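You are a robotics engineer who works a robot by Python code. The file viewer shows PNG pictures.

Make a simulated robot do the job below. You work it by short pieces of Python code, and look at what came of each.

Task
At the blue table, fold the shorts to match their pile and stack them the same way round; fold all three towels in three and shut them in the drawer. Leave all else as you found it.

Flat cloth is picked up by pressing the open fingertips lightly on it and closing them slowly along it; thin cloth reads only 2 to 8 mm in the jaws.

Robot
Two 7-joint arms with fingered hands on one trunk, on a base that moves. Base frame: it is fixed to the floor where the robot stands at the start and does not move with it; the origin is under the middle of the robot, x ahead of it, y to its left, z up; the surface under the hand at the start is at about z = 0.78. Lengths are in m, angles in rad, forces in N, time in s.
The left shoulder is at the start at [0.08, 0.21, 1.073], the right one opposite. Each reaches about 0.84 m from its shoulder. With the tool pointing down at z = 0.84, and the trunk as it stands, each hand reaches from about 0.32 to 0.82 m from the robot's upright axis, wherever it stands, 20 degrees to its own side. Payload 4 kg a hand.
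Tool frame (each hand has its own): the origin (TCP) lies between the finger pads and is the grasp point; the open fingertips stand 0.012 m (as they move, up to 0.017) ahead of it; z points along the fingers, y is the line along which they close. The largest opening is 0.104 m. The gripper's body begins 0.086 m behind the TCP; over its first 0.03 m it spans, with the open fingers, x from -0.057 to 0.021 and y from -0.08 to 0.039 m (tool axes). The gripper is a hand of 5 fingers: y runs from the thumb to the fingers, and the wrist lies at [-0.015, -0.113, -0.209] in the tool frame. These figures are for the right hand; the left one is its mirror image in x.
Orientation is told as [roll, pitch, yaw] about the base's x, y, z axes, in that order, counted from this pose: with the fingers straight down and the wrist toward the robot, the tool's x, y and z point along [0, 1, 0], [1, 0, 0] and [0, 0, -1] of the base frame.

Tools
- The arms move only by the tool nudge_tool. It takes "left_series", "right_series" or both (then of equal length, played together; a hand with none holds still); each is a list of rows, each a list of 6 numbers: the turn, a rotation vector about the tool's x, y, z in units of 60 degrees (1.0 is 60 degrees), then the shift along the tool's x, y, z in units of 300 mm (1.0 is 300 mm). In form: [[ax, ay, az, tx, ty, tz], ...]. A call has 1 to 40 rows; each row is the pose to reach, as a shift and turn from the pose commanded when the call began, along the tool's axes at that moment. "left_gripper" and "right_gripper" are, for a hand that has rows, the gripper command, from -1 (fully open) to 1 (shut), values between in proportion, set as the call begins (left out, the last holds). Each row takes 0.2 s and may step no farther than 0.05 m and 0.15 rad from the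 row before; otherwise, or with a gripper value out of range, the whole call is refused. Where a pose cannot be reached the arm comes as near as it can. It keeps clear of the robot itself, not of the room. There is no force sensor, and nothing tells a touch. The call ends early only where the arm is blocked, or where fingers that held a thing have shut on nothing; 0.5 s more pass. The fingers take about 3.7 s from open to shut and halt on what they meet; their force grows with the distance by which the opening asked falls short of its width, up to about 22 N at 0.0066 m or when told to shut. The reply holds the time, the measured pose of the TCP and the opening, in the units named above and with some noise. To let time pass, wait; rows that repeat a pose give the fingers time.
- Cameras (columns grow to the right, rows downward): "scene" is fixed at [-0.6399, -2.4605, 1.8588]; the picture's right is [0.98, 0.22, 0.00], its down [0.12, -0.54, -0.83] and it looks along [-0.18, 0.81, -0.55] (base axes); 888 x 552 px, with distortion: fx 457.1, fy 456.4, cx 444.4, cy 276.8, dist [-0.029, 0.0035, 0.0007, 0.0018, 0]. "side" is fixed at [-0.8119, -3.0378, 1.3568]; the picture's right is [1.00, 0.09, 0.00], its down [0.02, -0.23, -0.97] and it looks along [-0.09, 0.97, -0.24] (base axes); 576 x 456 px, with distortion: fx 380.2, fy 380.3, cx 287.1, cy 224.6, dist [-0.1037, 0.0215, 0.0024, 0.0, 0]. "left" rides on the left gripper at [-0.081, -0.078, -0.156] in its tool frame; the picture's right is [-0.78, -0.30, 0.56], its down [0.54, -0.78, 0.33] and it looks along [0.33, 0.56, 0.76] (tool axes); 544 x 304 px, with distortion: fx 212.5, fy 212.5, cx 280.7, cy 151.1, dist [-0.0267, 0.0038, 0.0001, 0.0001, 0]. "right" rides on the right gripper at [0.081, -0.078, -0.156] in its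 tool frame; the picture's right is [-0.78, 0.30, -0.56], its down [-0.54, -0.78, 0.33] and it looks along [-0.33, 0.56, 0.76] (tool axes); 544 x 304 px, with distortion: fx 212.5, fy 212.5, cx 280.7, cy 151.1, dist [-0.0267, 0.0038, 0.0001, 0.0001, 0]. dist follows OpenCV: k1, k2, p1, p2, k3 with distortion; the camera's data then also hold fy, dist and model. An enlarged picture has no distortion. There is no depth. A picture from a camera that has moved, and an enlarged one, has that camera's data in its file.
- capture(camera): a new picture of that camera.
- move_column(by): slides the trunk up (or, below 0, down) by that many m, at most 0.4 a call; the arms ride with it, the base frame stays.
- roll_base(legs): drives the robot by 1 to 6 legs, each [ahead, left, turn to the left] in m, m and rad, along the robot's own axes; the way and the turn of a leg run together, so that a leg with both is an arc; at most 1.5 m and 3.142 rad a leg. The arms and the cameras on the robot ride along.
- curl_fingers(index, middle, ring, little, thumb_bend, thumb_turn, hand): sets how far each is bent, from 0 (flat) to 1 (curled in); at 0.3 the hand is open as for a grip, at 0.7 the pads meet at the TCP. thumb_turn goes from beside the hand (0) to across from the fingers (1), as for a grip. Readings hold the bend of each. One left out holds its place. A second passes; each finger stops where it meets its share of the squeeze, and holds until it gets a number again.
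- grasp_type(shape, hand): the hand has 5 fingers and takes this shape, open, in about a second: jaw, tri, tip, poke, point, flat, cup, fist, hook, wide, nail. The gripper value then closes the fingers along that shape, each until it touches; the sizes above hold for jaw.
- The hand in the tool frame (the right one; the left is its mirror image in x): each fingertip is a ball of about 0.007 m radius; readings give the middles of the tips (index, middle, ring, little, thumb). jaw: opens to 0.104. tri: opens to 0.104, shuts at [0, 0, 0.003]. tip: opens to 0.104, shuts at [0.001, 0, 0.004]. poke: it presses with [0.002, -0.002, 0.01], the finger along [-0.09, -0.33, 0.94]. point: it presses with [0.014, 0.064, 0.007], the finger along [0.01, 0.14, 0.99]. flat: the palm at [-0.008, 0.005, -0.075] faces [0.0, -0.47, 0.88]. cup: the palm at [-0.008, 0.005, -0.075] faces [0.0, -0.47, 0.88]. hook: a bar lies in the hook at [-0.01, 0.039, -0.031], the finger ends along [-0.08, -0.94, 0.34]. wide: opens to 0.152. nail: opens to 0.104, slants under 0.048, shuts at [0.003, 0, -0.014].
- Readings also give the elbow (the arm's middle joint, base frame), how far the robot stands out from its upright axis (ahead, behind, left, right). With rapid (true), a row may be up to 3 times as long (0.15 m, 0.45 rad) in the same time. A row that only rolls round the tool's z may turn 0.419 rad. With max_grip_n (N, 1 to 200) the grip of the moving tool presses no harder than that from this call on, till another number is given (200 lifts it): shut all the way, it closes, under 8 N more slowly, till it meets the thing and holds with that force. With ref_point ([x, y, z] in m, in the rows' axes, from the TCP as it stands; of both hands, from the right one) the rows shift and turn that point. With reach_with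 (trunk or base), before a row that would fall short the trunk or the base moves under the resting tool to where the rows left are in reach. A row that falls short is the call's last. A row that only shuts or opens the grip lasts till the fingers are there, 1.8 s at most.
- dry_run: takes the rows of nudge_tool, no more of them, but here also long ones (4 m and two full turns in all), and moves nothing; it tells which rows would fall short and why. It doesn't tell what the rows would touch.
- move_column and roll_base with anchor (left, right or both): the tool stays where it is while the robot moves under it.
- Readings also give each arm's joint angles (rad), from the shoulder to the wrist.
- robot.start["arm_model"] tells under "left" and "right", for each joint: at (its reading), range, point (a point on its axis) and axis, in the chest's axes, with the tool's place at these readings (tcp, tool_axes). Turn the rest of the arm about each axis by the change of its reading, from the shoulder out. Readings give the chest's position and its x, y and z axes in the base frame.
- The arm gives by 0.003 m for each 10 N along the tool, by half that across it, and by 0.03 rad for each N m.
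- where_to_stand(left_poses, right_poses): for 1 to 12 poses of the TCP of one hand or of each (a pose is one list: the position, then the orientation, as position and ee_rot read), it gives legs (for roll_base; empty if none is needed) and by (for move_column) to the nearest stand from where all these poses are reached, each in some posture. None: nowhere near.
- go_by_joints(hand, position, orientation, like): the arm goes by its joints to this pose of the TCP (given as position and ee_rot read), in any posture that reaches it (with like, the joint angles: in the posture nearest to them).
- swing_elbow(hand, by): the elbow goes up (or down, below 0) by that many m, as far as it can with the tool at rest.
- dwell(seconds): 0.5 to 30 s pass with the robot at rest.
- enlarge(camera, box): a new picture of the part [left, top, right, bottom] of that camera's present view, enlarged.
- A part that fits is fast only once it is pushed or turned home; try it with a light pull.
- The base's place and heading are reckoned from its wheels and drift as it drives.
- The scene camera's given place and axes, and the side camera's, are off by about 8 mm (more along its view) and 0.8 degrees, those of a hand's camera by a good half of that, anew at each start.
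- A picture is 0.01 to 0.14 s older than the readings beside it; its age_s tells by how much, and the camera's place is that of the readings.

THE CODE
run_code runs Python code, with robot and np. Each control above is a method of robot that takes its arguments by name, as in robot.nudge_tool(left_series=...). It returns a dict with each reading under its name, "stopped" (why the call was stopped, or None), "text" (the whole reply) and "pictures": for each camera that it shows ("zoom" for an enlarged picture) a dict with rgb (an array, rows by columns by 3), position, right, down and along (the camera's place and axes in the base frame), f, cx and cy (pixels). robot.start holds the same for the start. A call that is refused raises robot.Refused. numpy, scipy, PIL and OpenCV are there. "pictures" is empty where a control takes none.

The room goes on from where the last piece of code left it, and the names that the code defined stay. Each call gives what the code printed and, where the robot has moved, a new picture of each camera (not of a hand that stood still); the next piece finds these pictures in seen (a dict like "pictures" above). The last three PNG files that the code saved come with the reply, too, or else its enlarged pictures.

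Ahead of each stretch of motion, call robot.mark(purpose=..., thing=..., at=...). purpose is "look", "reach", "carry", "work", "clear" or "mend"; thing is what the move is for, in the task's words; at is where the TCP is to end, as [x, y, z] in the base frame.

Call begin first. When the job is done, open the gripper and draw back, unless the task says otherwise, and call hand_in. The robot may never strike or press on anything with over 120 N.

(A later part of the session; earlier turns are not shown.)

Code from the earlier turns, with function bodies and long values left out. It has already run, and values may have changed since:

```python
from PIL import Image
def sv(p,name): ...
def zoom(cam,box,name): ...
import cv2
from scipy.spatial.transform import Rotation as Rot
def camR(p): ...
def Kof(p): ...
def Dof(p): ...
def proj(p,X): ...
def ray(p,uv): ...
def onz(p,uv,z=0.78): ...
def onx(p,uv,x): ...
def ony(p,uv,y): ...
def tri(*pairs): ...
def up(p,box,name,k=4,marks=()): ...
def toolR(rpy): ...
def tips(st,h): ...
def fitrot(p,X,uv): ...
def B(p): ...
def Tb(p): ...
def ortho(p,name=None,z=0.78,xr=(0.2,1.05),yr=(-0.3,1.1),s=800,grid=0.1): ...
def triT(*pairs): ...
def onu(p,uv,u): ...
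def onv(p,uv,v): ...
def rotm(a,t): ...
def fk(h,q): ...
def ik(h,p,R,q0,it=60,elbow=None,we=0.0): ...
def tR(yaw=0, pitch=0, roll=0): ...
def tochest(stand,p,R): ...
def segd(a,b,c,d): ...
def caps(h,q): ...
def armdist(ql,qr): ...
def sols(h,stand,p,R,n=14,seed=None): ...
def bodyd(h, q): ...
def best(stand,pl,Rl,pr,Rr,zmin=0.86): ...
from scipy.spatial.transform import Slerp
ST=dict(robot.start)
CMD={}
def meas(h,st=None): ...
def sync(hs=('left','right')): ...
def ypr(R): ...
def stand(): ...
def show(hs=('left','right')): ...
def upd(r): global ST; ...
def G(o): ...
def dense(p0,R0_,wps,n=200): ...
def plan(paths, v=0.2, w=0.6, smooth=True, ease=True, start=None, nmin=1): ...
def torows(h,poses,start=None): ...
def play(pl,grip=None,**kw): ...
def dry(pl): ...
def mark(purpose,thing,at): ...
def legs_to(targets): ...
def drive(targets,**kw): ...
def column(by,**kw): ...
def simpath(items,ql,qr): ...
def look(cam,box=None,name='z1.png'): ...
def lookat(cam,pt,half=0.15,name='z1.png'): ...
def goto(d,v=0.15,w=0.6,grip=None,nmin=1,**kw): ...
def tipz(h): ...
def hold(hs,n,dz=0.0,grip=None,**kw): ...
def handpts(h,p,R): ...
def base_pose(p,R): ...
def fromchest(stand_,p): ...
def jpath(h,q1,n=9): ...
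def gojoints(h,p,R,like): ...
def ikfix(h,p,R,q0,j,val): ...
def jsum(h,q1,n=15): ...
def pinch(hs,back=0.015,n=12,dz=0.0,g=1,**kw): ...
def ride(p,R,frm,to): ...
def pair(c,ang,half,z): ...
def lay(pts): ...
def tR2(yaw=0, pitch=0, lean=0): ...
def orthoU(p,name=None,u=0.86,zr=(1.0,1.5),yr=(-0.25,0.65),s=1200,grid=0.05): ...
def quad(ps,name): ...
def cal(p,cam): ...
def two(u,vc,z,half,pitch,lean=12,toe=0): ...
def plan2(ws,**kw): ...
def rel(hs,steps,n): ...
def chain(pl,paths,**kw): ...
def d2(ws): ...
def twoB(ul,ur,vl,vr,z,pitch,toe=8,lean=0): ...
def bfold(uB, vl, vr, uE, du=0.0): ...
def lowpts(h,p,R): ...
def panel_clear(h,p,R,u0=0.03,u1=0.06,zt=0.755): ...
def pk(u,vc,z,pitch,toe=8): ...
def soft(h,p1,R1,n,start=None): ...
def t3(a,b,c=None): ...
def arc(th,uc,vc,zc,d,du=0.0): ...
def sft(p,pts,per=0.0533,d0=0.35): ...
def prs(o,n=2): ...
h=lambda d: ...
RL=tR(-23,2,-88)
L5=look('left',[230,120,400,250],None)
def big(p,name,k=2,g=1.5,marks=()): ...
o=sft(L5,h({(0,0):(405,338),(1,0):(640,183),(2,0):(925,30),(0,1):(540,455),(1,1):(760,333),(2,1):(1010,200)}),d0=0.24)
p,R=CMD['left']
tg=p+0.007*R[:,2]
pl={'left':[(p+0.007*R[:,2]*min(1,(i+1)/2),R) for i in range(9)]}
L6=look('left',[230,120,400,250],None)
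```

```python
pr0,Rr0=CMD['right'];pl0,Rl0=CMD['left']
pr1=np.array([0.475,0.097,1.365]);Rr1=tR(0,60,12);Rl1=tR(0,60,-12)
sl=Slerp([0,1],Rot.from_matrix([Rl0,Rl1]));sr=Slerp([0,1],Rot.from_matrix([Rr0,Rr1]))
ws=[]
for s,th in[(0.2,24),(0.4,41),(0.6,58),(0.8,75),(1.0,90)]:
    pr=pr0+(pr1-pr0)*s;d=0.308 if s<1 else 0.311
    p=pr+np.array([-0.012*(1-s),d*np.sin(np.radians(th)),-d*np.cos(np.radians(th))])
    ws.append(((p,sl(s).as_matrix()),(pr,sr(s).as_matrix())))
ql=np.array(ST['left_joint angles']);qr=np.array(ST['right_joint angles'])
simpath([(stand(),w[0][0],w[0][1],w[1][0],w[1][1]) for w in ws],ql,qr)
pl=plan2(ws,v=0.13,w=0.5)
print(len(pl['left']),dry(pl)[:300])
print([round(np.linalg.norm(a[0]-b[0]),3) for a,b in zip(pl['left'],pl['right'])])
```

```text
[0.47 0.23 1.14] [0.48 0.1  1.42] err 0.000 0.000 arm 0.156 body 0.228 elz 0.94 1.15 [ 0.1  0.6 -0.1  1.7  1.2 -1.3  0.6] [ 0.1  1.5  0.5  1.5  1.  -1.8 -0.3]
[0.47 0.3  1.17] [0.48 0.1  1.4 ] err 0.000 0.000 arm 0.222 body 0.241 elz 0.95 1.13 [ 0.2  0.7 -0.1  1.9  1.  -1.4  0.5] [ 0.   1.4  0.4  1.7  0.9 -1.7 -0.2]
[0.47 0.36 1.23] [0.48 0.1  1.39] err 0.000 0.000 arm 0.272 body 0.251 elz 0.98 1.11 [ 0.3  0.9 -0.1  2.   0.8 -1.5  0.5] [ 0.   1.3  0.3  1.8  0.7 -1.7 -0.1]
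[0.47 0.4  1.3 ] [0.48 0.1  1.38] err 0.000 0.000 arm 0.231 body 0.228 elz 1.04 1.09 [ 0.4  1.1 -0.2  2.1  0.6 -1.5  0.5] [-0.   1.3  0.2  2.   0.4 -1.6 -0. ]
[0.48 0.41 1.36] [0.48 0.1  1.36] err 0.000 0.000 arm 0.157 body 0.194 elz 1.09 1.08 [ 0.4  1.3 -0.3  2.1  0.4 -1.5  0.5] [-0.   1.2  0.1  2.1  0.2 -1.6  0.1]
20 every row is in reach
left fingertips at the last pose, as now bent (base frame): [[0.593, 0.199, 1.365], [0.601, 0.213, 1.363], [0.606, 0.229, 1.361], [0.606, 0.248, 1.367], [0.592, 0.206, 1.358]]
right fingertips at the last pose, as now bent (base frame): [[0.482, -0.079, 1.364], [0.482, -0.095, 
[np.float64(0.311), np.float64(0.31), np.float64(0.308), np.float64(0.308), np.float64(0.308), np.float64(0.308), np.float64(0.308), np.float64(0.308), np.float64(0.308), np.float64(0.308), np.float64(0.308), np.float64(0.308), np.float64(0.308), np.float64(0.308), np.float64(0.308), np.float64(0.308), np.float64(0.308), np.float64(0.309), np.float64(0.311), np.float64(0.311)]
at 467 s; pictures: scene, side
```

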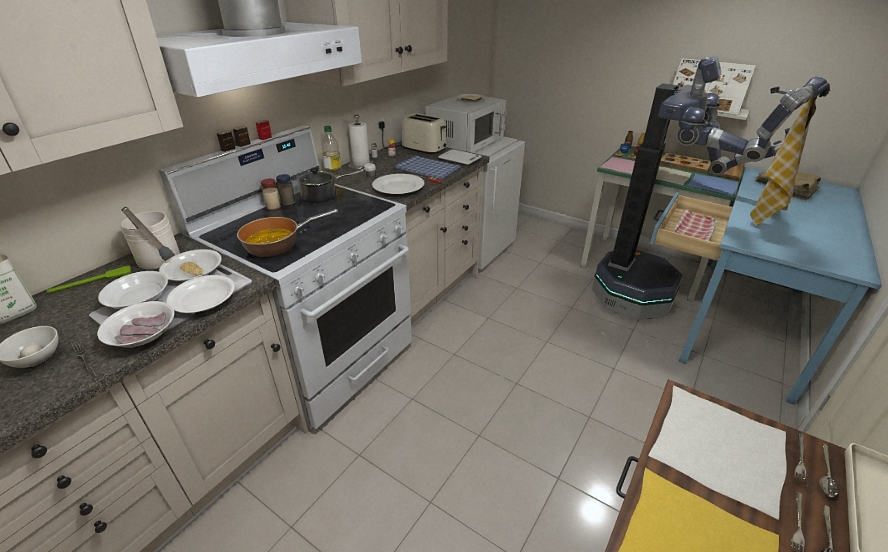

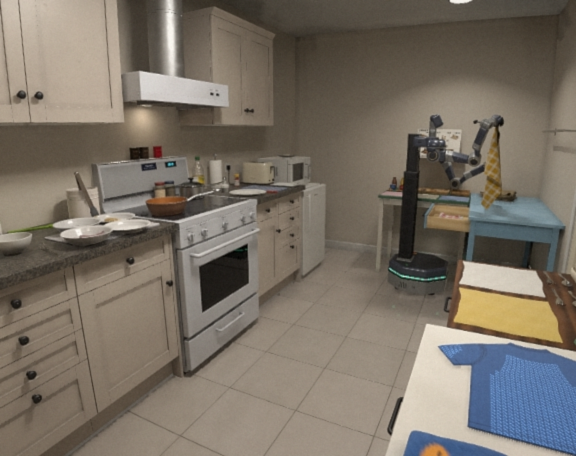

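```python
mark('carry','yellow towel',pl['left'][-1][0])
play(pl)
upd(robot.dwell(seconds=0.8))
show()
a=look('left',None,None);b=look('right',None,None);quad([a,b],'z1.png');S=look('scene',[735,85,855,235],'z2.png');D=look('side',[455,110,545,215],'z3.png')
```

```text
left [0.4751 0.4082 1.364 ] [  0.2  60.3 -12.1] err [ 0.1  0.2 -1. ] open 0.0 elbow [0.302 0.564 1.089] q [ 0.36  1.28 -0.29  2.1   0.38 -1.53  0.44]
right [0.4761 0.0968 1.3647] [-0.1 59.7 12.6] err [ 1.1 -0.2 -0.3] open 0.0 elbow [0.319 0.052 1.079] q [-0.04  1.25  0.04  2.09  0.15 -1.64  0.1 ]
stand [-0.038  0.252 -0.04   1.193] t 473.2 stopped None
tile 544 304
at 474 s; pictures: scene, right, left, side, z1.png, z2.png, z3.png
```

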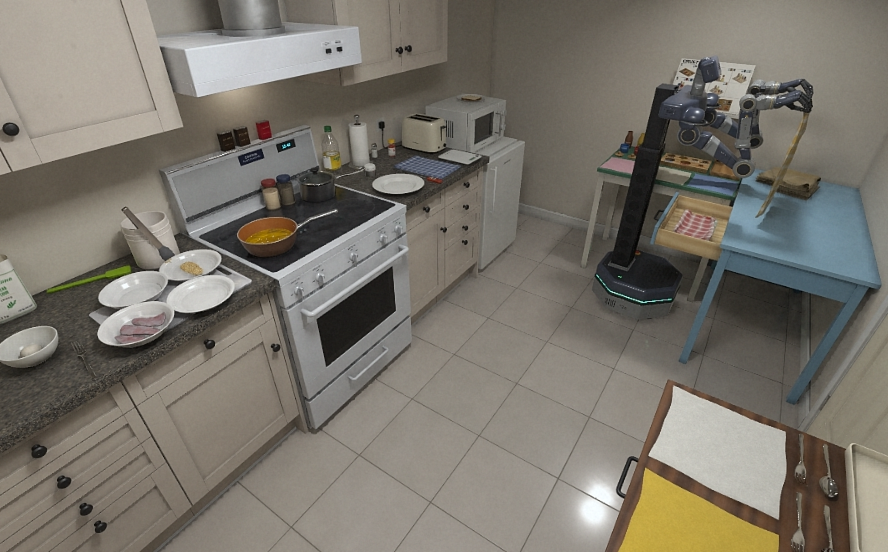

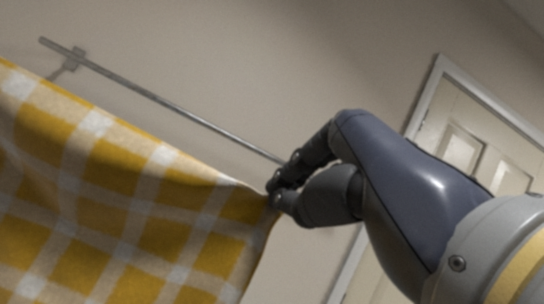

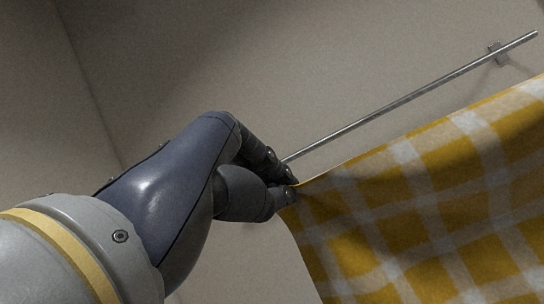

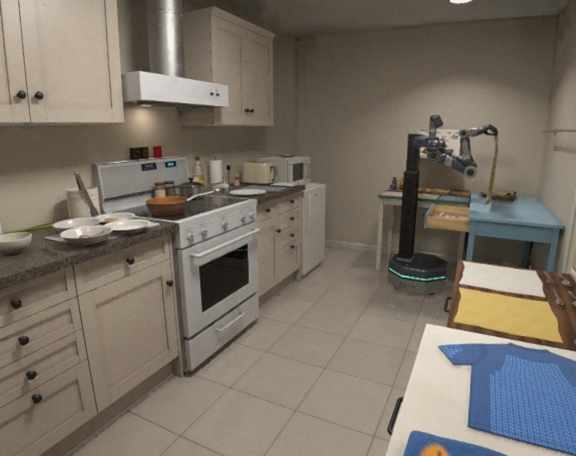

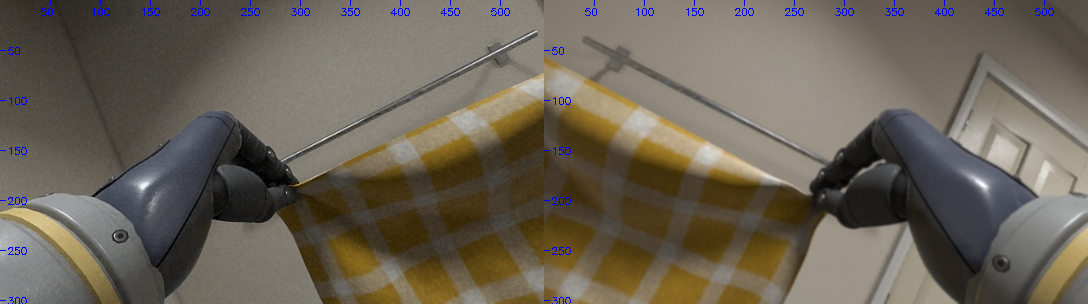

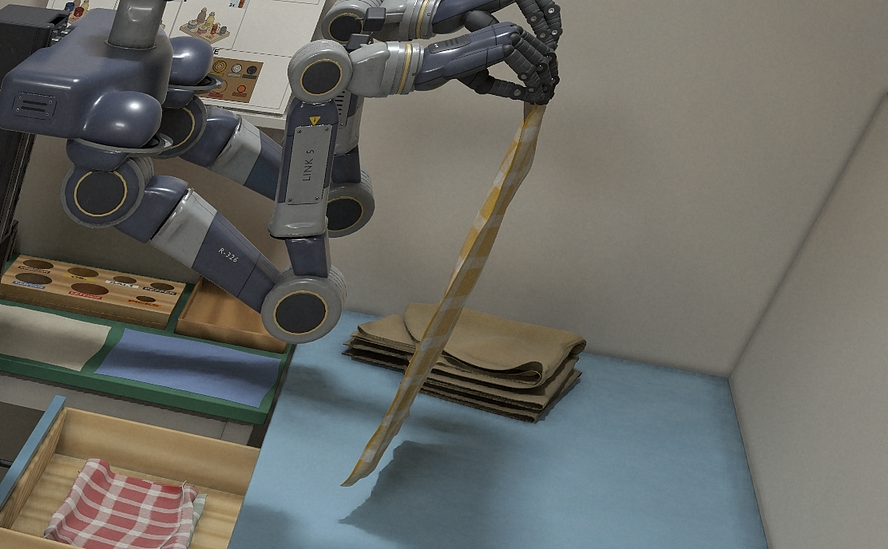

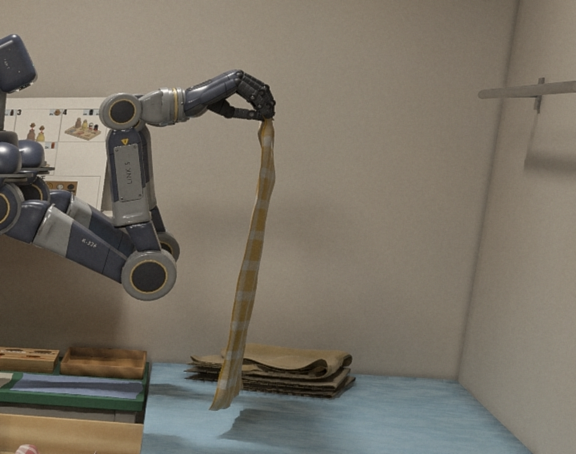

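```python
mark('carry','yellow towel',(0.416,0.13,1.365))
drive([(-0.097,0.132,0)])
upd(robot.dwell(seconds=2))
show()
a=look('left',[240,150,360,250],None);b=look('right',[200,150,320,250],None);quad([a,b],'z1.png');S=look('scene',[735,180,795,235],'z2.png');D=look('side',[455,110,545,215],'z3.png')
```

```text
left [0.4175 0.2931 1.364 ] [  0.3  60.3 -12.1] err [ 0.2  0.6 -0.2] open 0.0 elbow [0.245 0.449 1.089] q [ 0.36  1.28 -0.29  2.1   0.38 -1.53  0.44]
right [ 0.4184 -0.0185  1.365 ] [-0.1 59.7 12.6] err [ 0.2  0.6 -0.1] open 0.0 elbow [ 0.262 -0.065  1.079] q [-0.04  1.25  0.04  2.09  0.15 -1.64  0.1 ]
stand [-0.097  0.133  0.13   1.193] t 477.7 stopped None
tile 544 307
at 479 s; pictures: scene, right, left, side, z1.png, z2.png, z3.png
```

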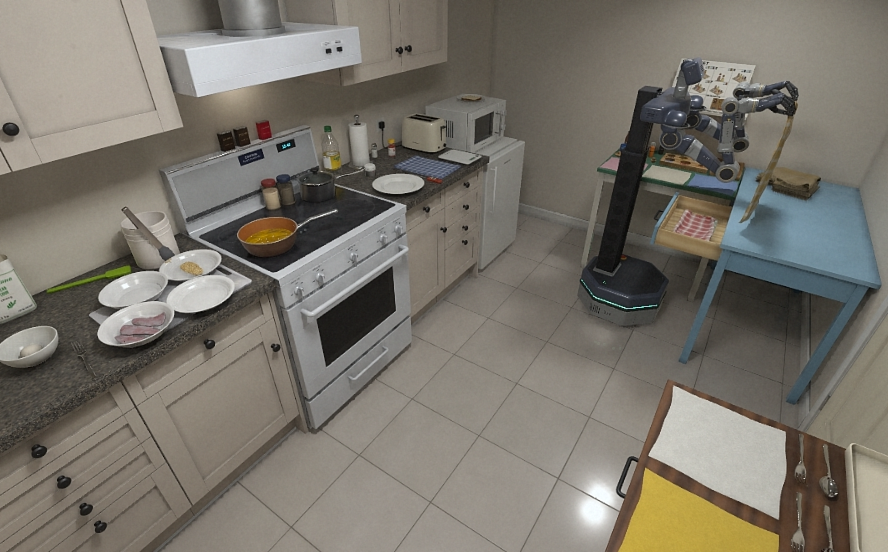

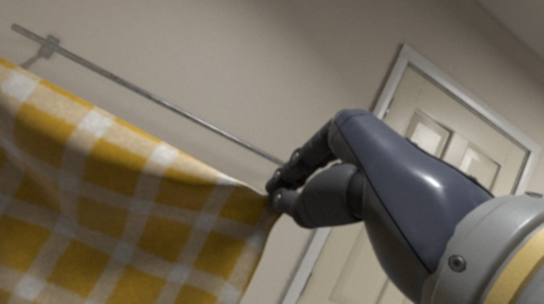

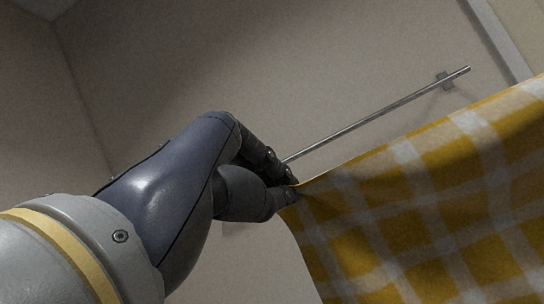

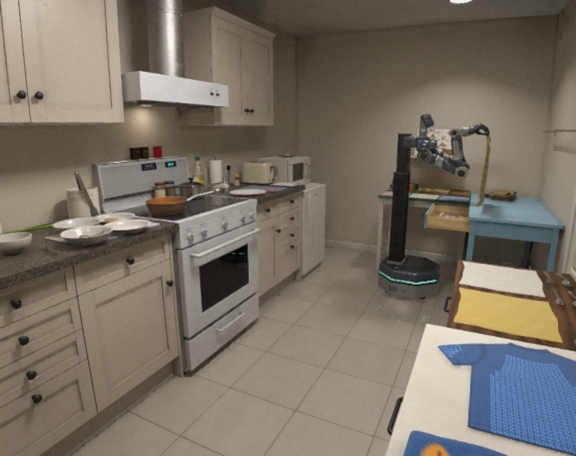

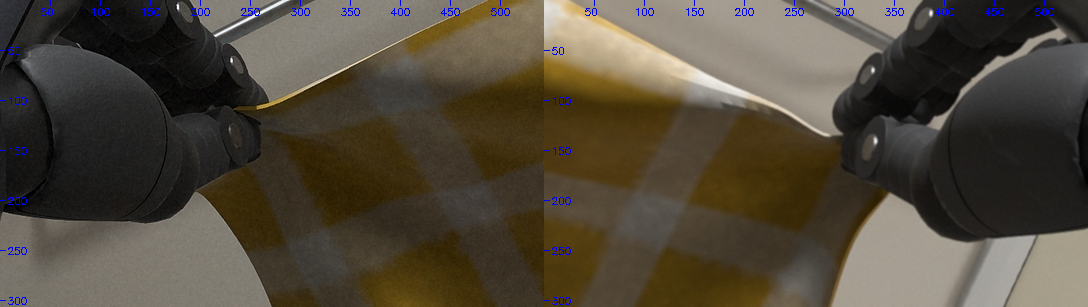

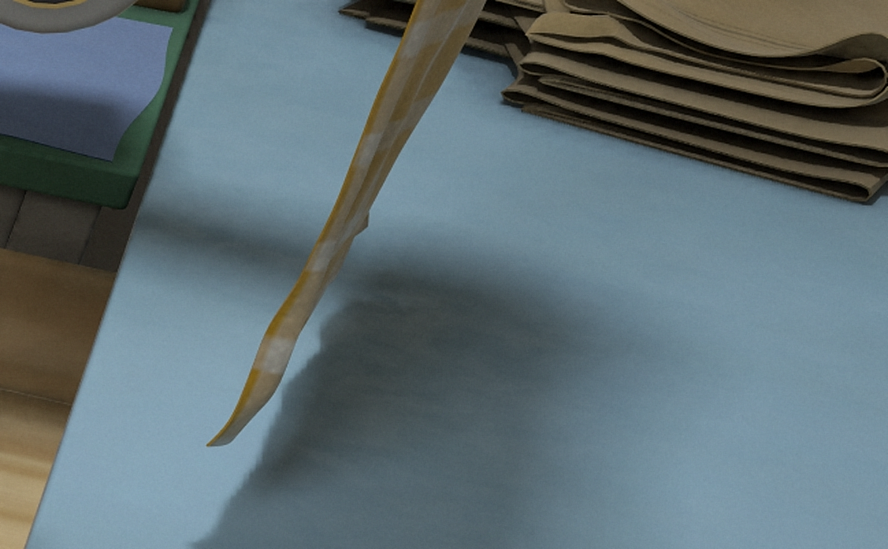

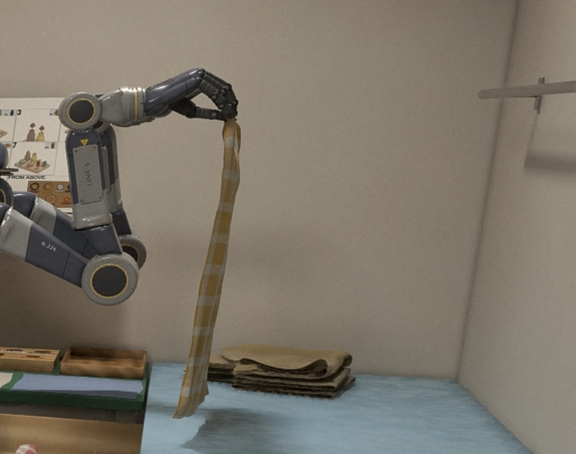

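```python
ps=[];pd=[]
for i in range(4):
    upd(robot.dwell(seconds=0.5))
    pd.append(look('side',[468,180,500,208],None));ps.append(look('scene',[735,190,775,230],None));print(ST['time_s'])
quad(pd,'z1.png');quad(ps[2:],'z2.png')
```

```text
479.7
480.9
482.0
482.5
tile 576 454
tile 888 549
at 483 s; pictures: scene, side, z1.png, z2.png
```

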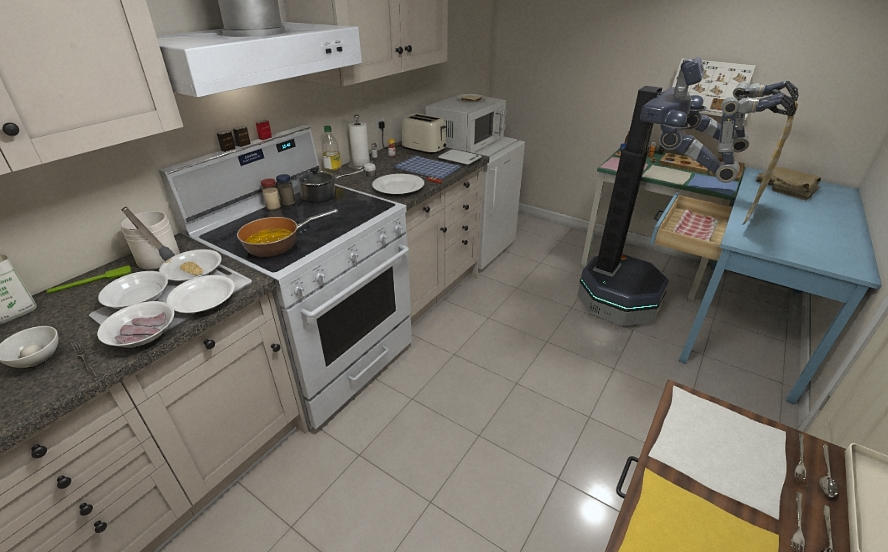

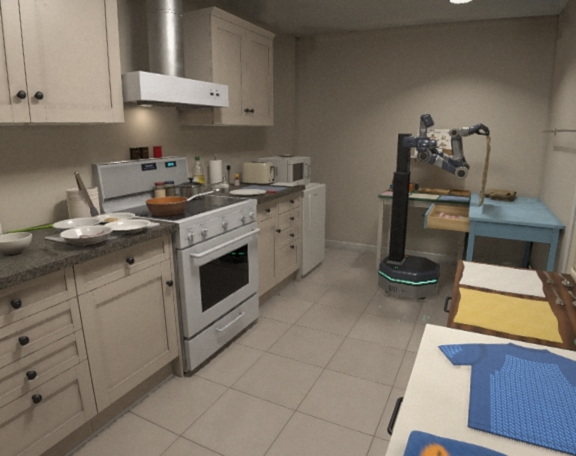

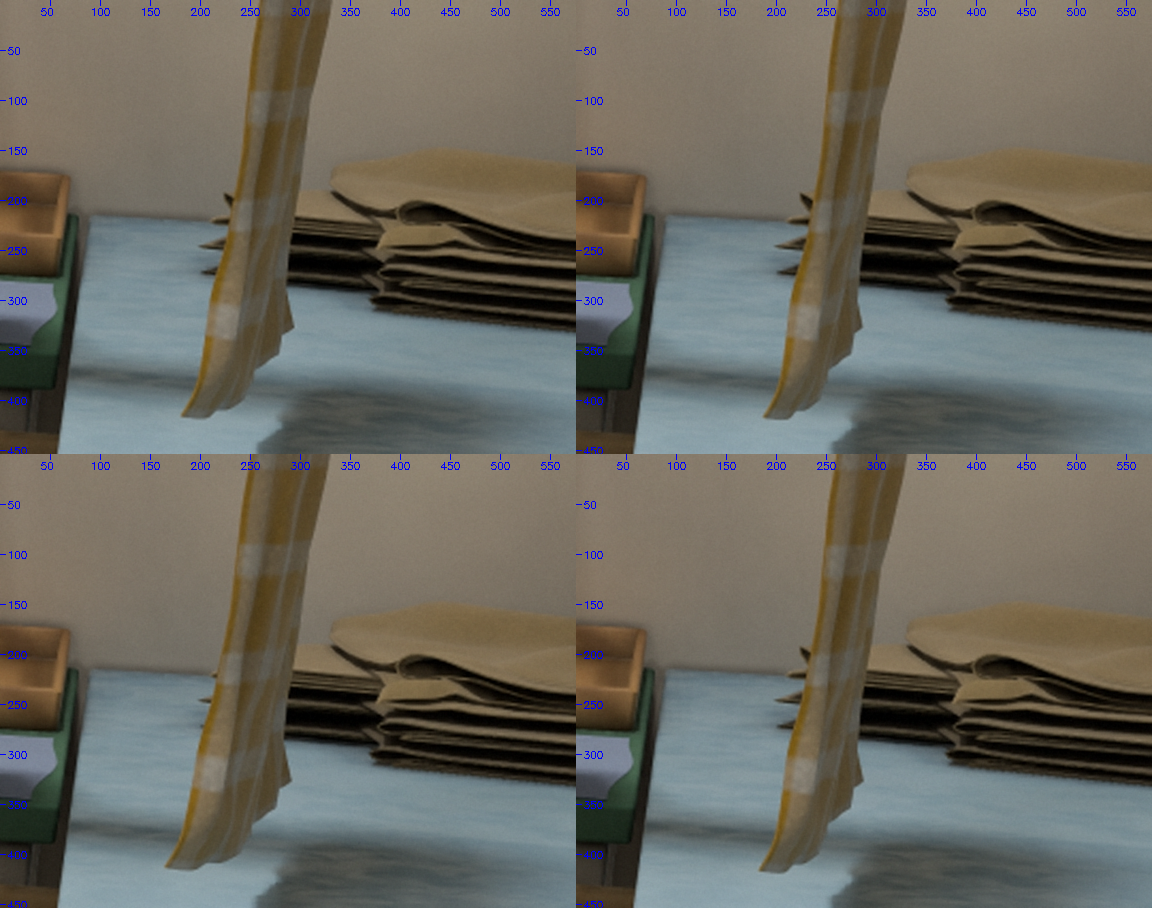

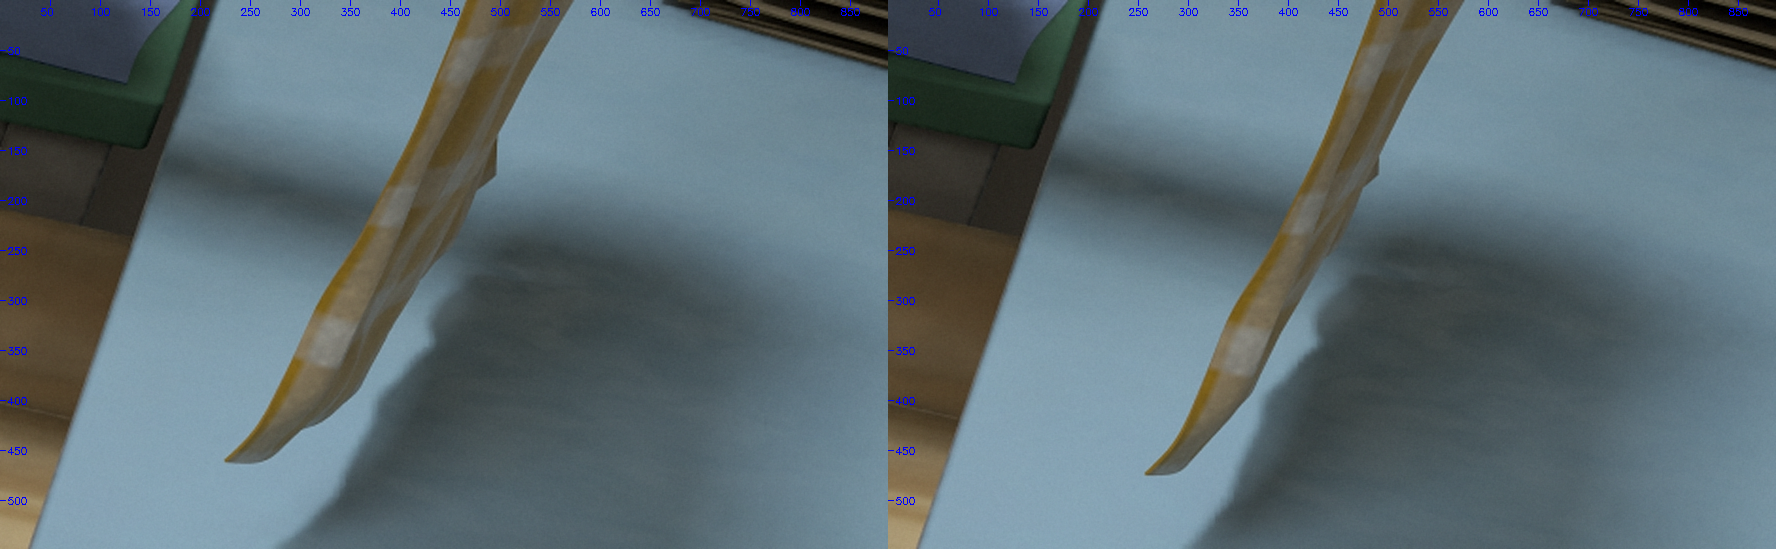

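```python
print('right corner',onv(pd[3],(186,416),-0.035),onv(ps[3],(258,473),-0.035-0.013),triT((pd[3],(186,416)),(ps[3],(258,473))))
print('left corner',onv(pd[3],(287,328),0.32),onv(ps[3],(490,175),0.32-0.013),triT((pd[3],(287,328)),(ps[3],(490,175))))
print(robot.start['arm_model']['right']['range'])
vc=0.137;half=0.157
ws=[two(0.37,vc,1.335,half,59),two(0.335,vc,1.305,half,57),two(0.38,vc,1.29,half,55),two(0.45,vc,1.257,half,53),two(0.55,vc,1.185,half,47),two(0.635,vc,1.085,half,42)]
simpath([(stand(),w[0][0],w[0][1],w[1][0],w[1][1]) for w in ws],np.array(ST['left_joint angles']),np.array(ST['right_joint angles']))
pl=plan2(ws,v=0.15);print(dry(pl)[:400])
```

```text
right corner [ 0.398 -0.035  0.823] [ 0.399 -0.048  0.828] (array([ 0.399, -0.037,  0.823]), array([0.0009, 0.0009]))
left corner [0.448 0.32  0.816] [0.448 0.307 0.823] (array([0.449, 0.331, 0.814]), array([0.0008, 0.0008]))
[[-1.8675, 1.8675], [-1.15192, 2.16421], [-2.56563, 2.56563], [0.03491, 2.56563], [-2.86234, 2.86234], [-2.00713, 2.00713], [-3.00197, 3.00197]]
[0.37 0.29 1.34] [ 0.37 -0.02  1.34] err 0.000 0.000 arm 0.160 body 0.160 elz 1.07 1.06 [ 0.4  1.2 -0.3  2.3  0.4 -1.7  0.5] [-0.   1.2  0.   2.3  0.2 -1.8  0.1]
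[0.34 0.29 1.3 ] [ 0.34 -0.02  1.3 ] err 0.000 0.000 arm 0.160 body 0.134 elz 1.07 1.06 [ 0.4  1.2 -0.3  2.4  0.5 -1.8  0.5] [-0.   1.2  0.   2.4  0.2 -1.9  0.1]
[0.38 0.29 1.29] [ 0.38 -0.02  1.29] err 0.000 0.000 arm 0.160 body 0.168 elz 1.04 1.02 [ 0.4  1.1 -0.3  2.3  0.4 -1.6  0.5] [-0.   1.   0.   2.3  0.2 -1.7  0.1]
[0.45 0.29 1.26] [ 0.45 -0.02  1.26] err 0.000 0.000 arm 0.160 body 0.227 elz 1.00 0.99 [ 0.4  0.9 -0.4  2.1  0.3 -1.4  0.4] [-0.   0.9  0.1  2.1  0.2 -1.4  0.1]
[0.55 0.29 1.18] [ 0.55 -0.02  1.18] err 0.000 0.000 arm 0.160 body 0.272 elz 0.99 0.97 [ 0.4  0.9 -0.4  1.8  0.3 -1.1  0.3] [-0.   0.8  0.1  1.8  0.2 -1.1  0. ]
[0.64 0.29 1.08] [ 0.64 -0.02  1.08] err 0.000 0.000 arm 0.160 body 0.273 elz 0.98 0.97 [ 0.3  0.9 -0.5  1.4  0.3 -0.7  0.2] [-0.   0.8  0.1  1.4  0.2 -0.8 -0.1]
every row is in reach
left fingertips at the last pose, as now bent (base frame): [[0.7, 0.033, 1.086], [0.707, 0.048, 1.082], [0.712, 0.064, 1.082], [0.715, 0.082, 1.089], [0.698, 0.041, 1.081]]
right fingertips at the last pose, as now bent (base frame): [[0.589, -0.246, 1.084], [0.587, -0.262, 1.082], [0.577, -0.277, 1.08], [0.566, -0.292, 1.088], [0.581, -0.25, 1.078]]
at 483 s; pictures: scene, side
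```

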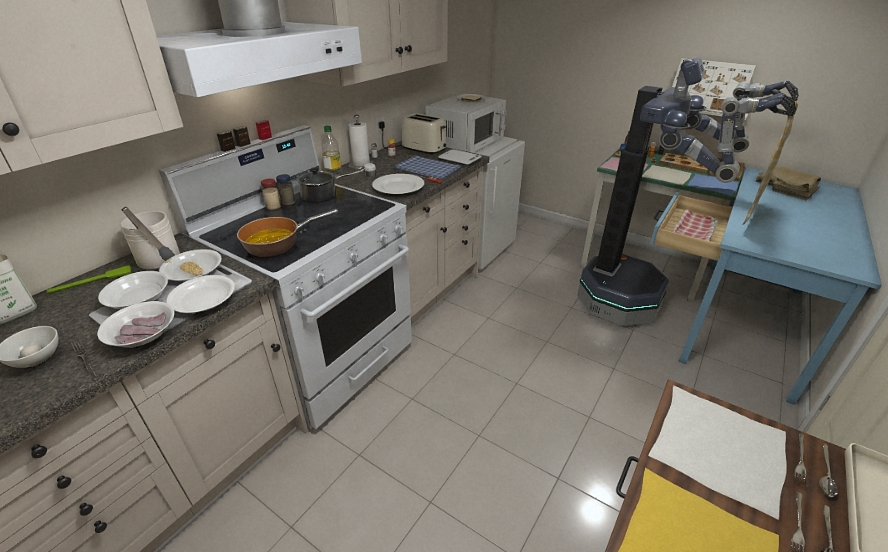

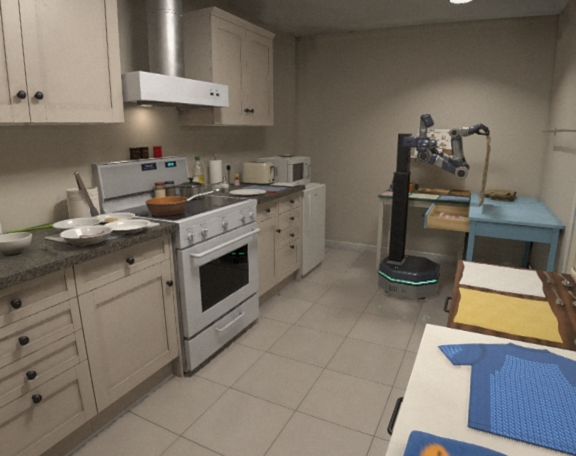

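```python
for u,z,pit,toe,lean in[(0.305,1.312,60,0,12),(0.305,1.312,68,0,12),(0.305,1.312,68,12,12),(0.305,1.312,60,15,20),(0.31,1.312,64,8,12)]:
    ws=[two(0.35,vc,1.358,half,(60+pit)/2,lean,toe/2),two(u+0.005,vc,1.342,half,pit,lean,toe),two(u,vc,z,half,pit,lean,toe),two(0.37,vc,1.295,half,57),two(0.45,vc,1.257,half,53)]
    print(u,z,pit,toe,lean)
    simpath([(stand(),w[0][0],w[0][1],w[1][0],w[1][1]) for w in ws[:3]],np.array(ST['left_joint angles']),np.array(ST['right_joint angles']))
    pl=plan2(ws,v=0.12);print(dry(pl)[:250].split('\nleft fing')[0])
```

```text
0.305 1.312 60 0 12
[0.35 0.29 1.36] [ 0.35 -0.02  1.36] err 0.000 0.000 arm 0.160 body 0.145 elz 1.11 1.10 [ 0.4  1.4 -0.2  2.3  0.5 -1.8  0.5] [-0.   1.3  0.   2.3  0.1 -1.9  0.1]
[0.31 0.29 1.34] [ 0.31 -0.02  1.34] err 0.000 0.000 arm 0.160 body 0.116 elz 1.12 1.13 [ 0.4  1.4 -0.2  2.4  0.5 -1.9  0.6] [ 0.5  1.4 -0.3  2.4  0.6 -1.9  0.7]
[0.3  0.29 1.31] [ 0.3  -0.02  1.31] err 0.000 0.000 arm 0.160 body 0.112 elz 1.08 1.10 [ 0.4  1.3 -0.2  2.5  0.5 -1.9  0.6] [ 0.5  1.3 -0.3  2.5  0.5 -1.9  0.7]
every row is in reach
0.305 1.312 68 0 12
[0.35 0.29 1.36] [ 0.35 -0.02  1.36] err 0.000 0.000 arm 0.160 body 0.145 elz 1.09 1.08 [ 0.4  1.3 -0.2  2.3  0.4 -1.7  0.5] [-0.   1.2  0.   2.3  0.2 -1.8  0.1]
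[0.31 0.29 1.34] [ 0.31 -0.02  1.34] err 0.000 0.000 arm 0.160 body 0.116 elz 1.08 1.07 [ 0.4  1.2 -0.2  2.5  0.4 -1.7  0.5] [-0.   1.2  0.   2.5  0.2 -1.9  0.1]
[0.3  0.29 1.31] [ 0.3  -0.02  1.31] err 0.022 0.022 arm 0.167 body 0.125 elz 1.06 1.06 [ 0.6  1.2 -0.3  2.5  0.5 -1.6  0.6] [-0.3  1.2  0.3  2.5  0.  -1.8 -0.2]
left hand would fall short: row 6, 7 (row 6: the arm would meet the robot's body; short by 0.005 m and 0.0 rad; another posture of the arm reaches the last pose; with reach_with the robot looks for a place from which the rows are in reach)
right hand
0.305 1.312 68 12 12
[0.35 0.29 1.36] [ 0.35 -0.02  1.36] err 0.000 0.000 arm 0.200 body 0.157 elz 1.08 1.08 [ 0.4  1.2 -0.2  2.3  0.6 -1.6  0.4] [-0.   1.2  0.2  2.3  0.3 -1.8  0.1]
[0.31 0.29 1.34] [ 0.31 -0.02  1.34] err 0.000 0.000 arm 0.240 body 0.130 elz 1.04 1.06 [ 0.5  1.1 -0.   2.4  0.8 -1.6  0.4] [-0.   1.2  0.3  2.4  0.6 -1.8  0.1]
[0.3  0.29 1.31] [ 0.3  -0.02  1.31] err 0.000 0.000 arm 0.240 body 0.126 elz 1.00 1.02 [ 0.5  0.9 -0.   2.5  0.8 -1.5  0.3] [-0.   1.   0.4  2.5  0.6 -1.8  0. ]
every row is in reach
0.305 1.312 60 15 20
[0.35 0.29 1.36] [ 0.35 -0.02  1.36] err 0.000 0.000 arm 0.258 body 0.171 elz 1.07 1.09 [ 0.4  1.2 -0.   2.2  0.8 -1.6  0.4] [-0.   1.3  0.3  2.2  0.5 -1.8  0.1]
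[0.31 0.29 1.34] [ 0.31 -0.02  1.34] err 0.000 0.000 arm 0.280 body 0.152 elz 1.06 1.07 [ 0.5  1.2  0.1  2.3  1.1 -1.6  0.4] [ 0.2  1.2  0.3  2.3  0.9 -1.9  0.3]
[0.3  0.29 1.31] [ 0.3  -0.02  1.31] err 0.000 0.000 arm 0.280 body 0.148 elz 1.02 1.04 [ 0.5  1.   0.1  2.3  1.1 -1.6  0.3] [ 0.2  1.1  0.3  2.3  0.9 -1.8  0.2]
every row is in reach
0.31 1.312 64 8 12
[0.35 0.29 1.36] [ 0.35 -0.02  1.36] err 0.000 0.000 arm 0.187 body 0.156 elz 1.09 1.09 [ 0.4  1.3 -0.2  2.3  0.5 -1.7  0.5] [-0.   1.3  0.1  2.3  0.3 -1.8  0.1]
[0.32 0.29 1.34] [ 0.32 -0.02  1.34] err 0.000 0.000 arm 0.213 body 0.128 elz 1.07 1.08 [ 0.4  1.2 -0.1  2.4  0.7 -1.7  0.4] [-0.   1.3  0.2  2.4  0.4 -1.9  0.1]
[0.31 0.29 1.31] [ 0.31 -0.02  1.31] err 0.000 0.000 arm 0.213 body 0.124 elz 1.03 1.04 [ 0.4  1.1 -0.1  2.5  0.7 -1.6  0.4] [-0.   1.1  0.3  2.5  0.4 -1.9  0.1]
every row is in reach
at 483 s; pictures: scene, side
```

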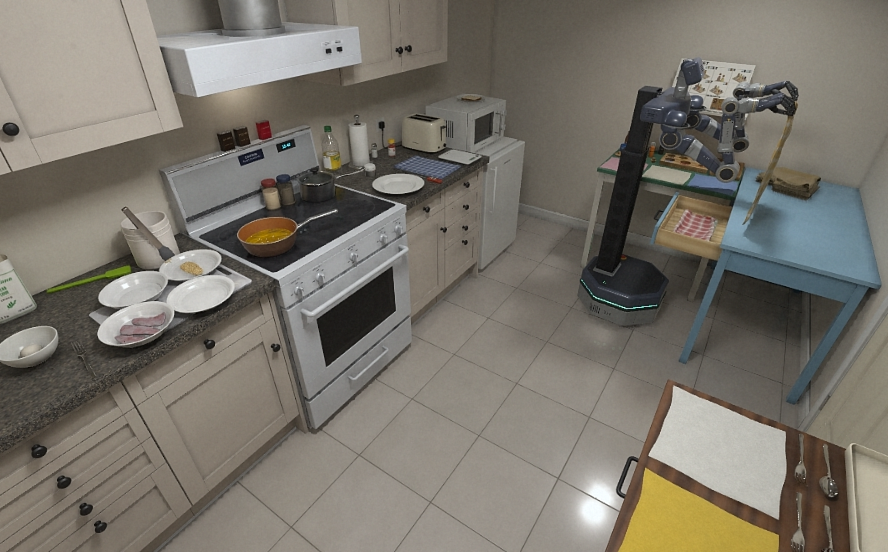

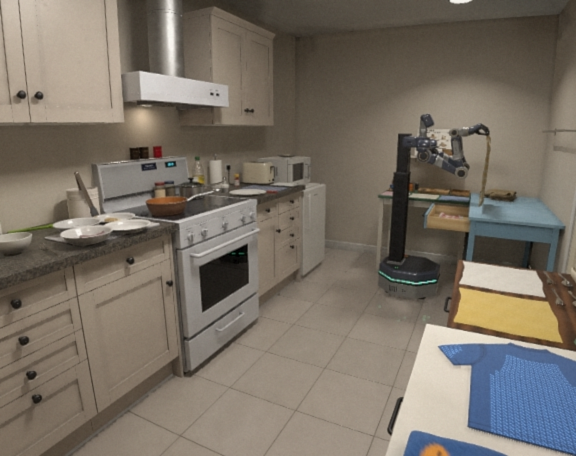

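```python
ws=[two(0.35,vc,1.360,half,60,16,8),two(0.302,vc,1.345,half,60,20,15),two(0.297,vc,1.308,half,60,20,16)]
pl=plan2(ws,v=0.1);t=dry(pl);print(len(pl['left']),t[:200])
if t.startswith('every'):
    mark('carry','yellow towel',(0.297,vc-half,1.308))
    play(pl);show()
    S=look('scene',[710,185,770,240],'z1.png');D=look('side',[455,180,495,212],'z2.png')
```

```text
9 every row is in reach
left fingertips at the last pose, as now bent (base frame): [[0.382, 0.158, 1.31], [0.395, 0.168, 1.305], [0.406, 0.18, 1.303], [0.415, 0.198, 1.308], [0.385, 0.164, 1.303]]
righ
left [0.2964 0.2939 1.308 ] [-16.1  60.1 -19.6] err [-0.6 -0.1  0. ] open 0.0 elbow [0.208 0.448 1.025] q [ 0.45  1.04  0.18  2.37  1.12 -1.68  0.33]
right [ 0.2964 -0.0199  1.3079] [16.  60.1 19.9] err [-0.6  0.1 -0.1] open 0.0 elbow [ 0.237 -0.127  1.039] q [ 0.22  1.1   0.35  2.38  1.   -1.85  0.25]
stand [-0.097  0.133  0.13   1.192] t 485.1 stopped None
at 486 s; pictures: scene, right, left, side, z1.png, z2.png
```

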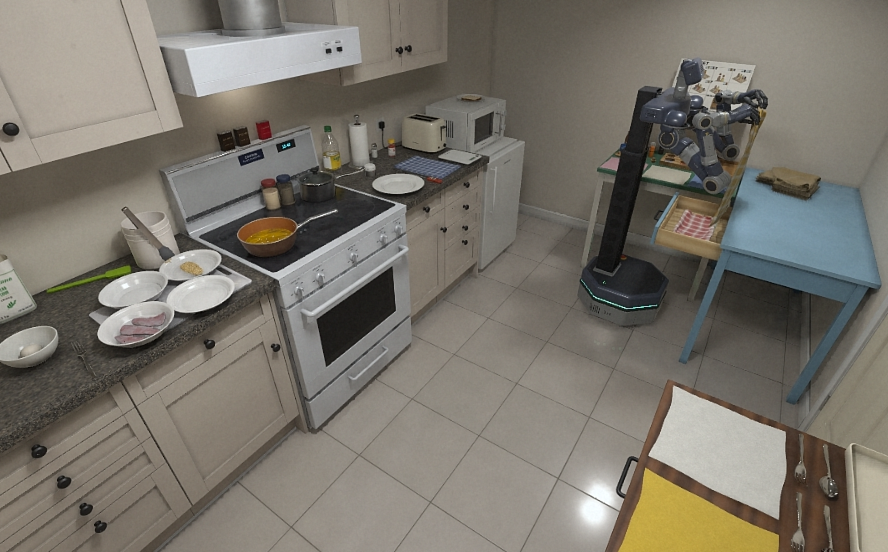

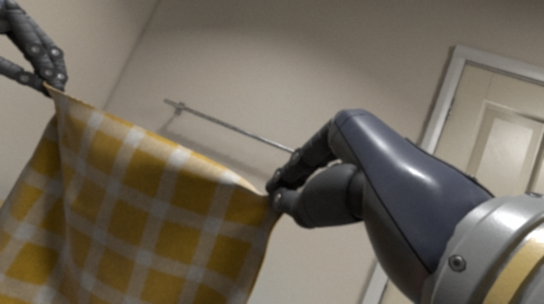

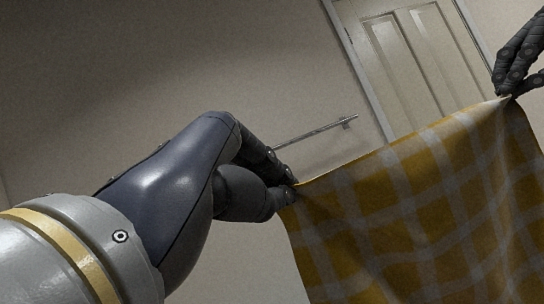

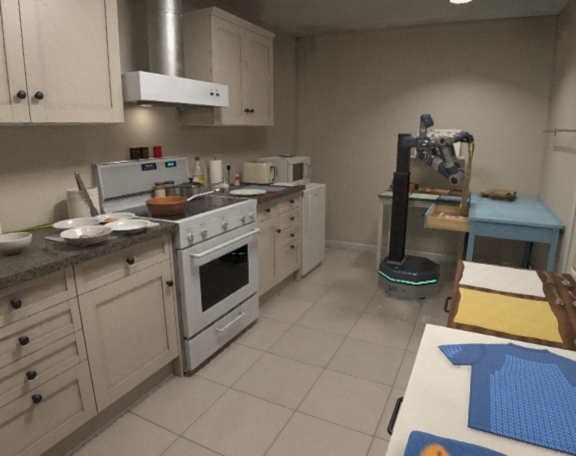

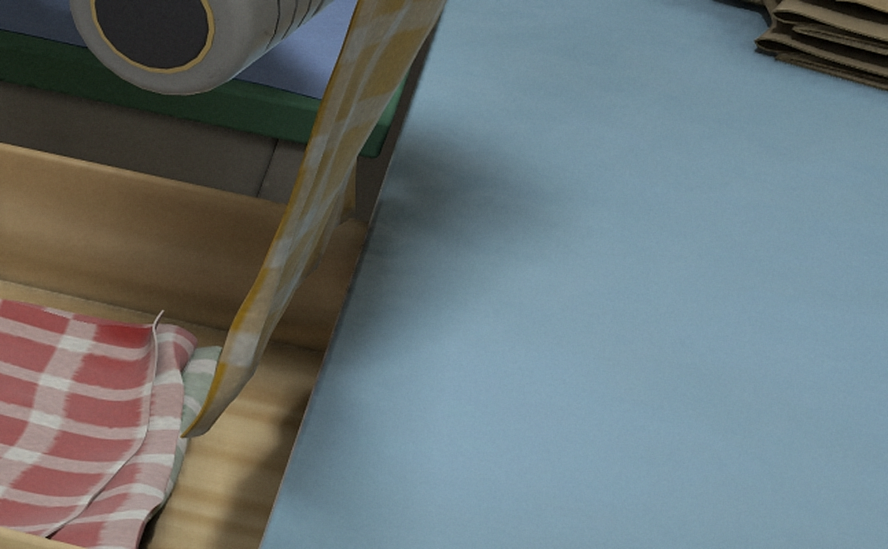

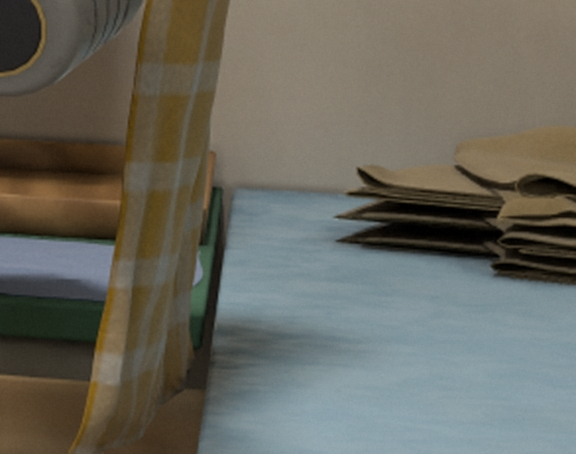

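```python
ws=[two(0.37,vc,1.295,half,57,16,8),two(0.45,vc,1.262,half,53,12,2),two(0.55,vc,1.192,half,47),two(0.635,vc,1.093,half,42)]
pl=plan2(ws,v=0.15);t=dry(pl);print(len(pl['left']),t[:60])
if t.startswith('every'):
    mark('work','yellow towel',(0.635,vc-half,1.093))
    play(pl);show()
    S=look('scene',[715,165,815,245],'z1.png');D=look('side',[460,150,530,212],'z2.png')
    So=look('scene',[715,175,815,245],None);ortho(So,'z3.png',z=0.783,xr=(0.3,0.8),yr=(-0.15,0.42),s=1400,grid=0.05)
```

```text
15 every row is in reach
left fingertips at the last pose, as n
left [0.6351 0.2936 1.0928] [ -0.1  42.1 -11.9] err [ 0.1 -0.4 -0.2] open 0.0 elbow [0.185 0.39  0.975] q [ 0.2   0.83 -0.28  1.41  0.29 -0.81  0.13]
right [ 0.6352 -0.0194  1.0927] [-0.2 41.9 12.1] err [ 0.2  0.6 -0.3] open 0.0 elbow [ 0.187 -0.095  0.971] q [ 0.08  0.81 -0.12  1.42  0.24 -0.83  0.06]
stand [-0.097  0.133  0.13   1.192] t 492.7 stopped None
at 493 s; pictures: scene, right, left, side, z1.png, z2.png, z3.png
```

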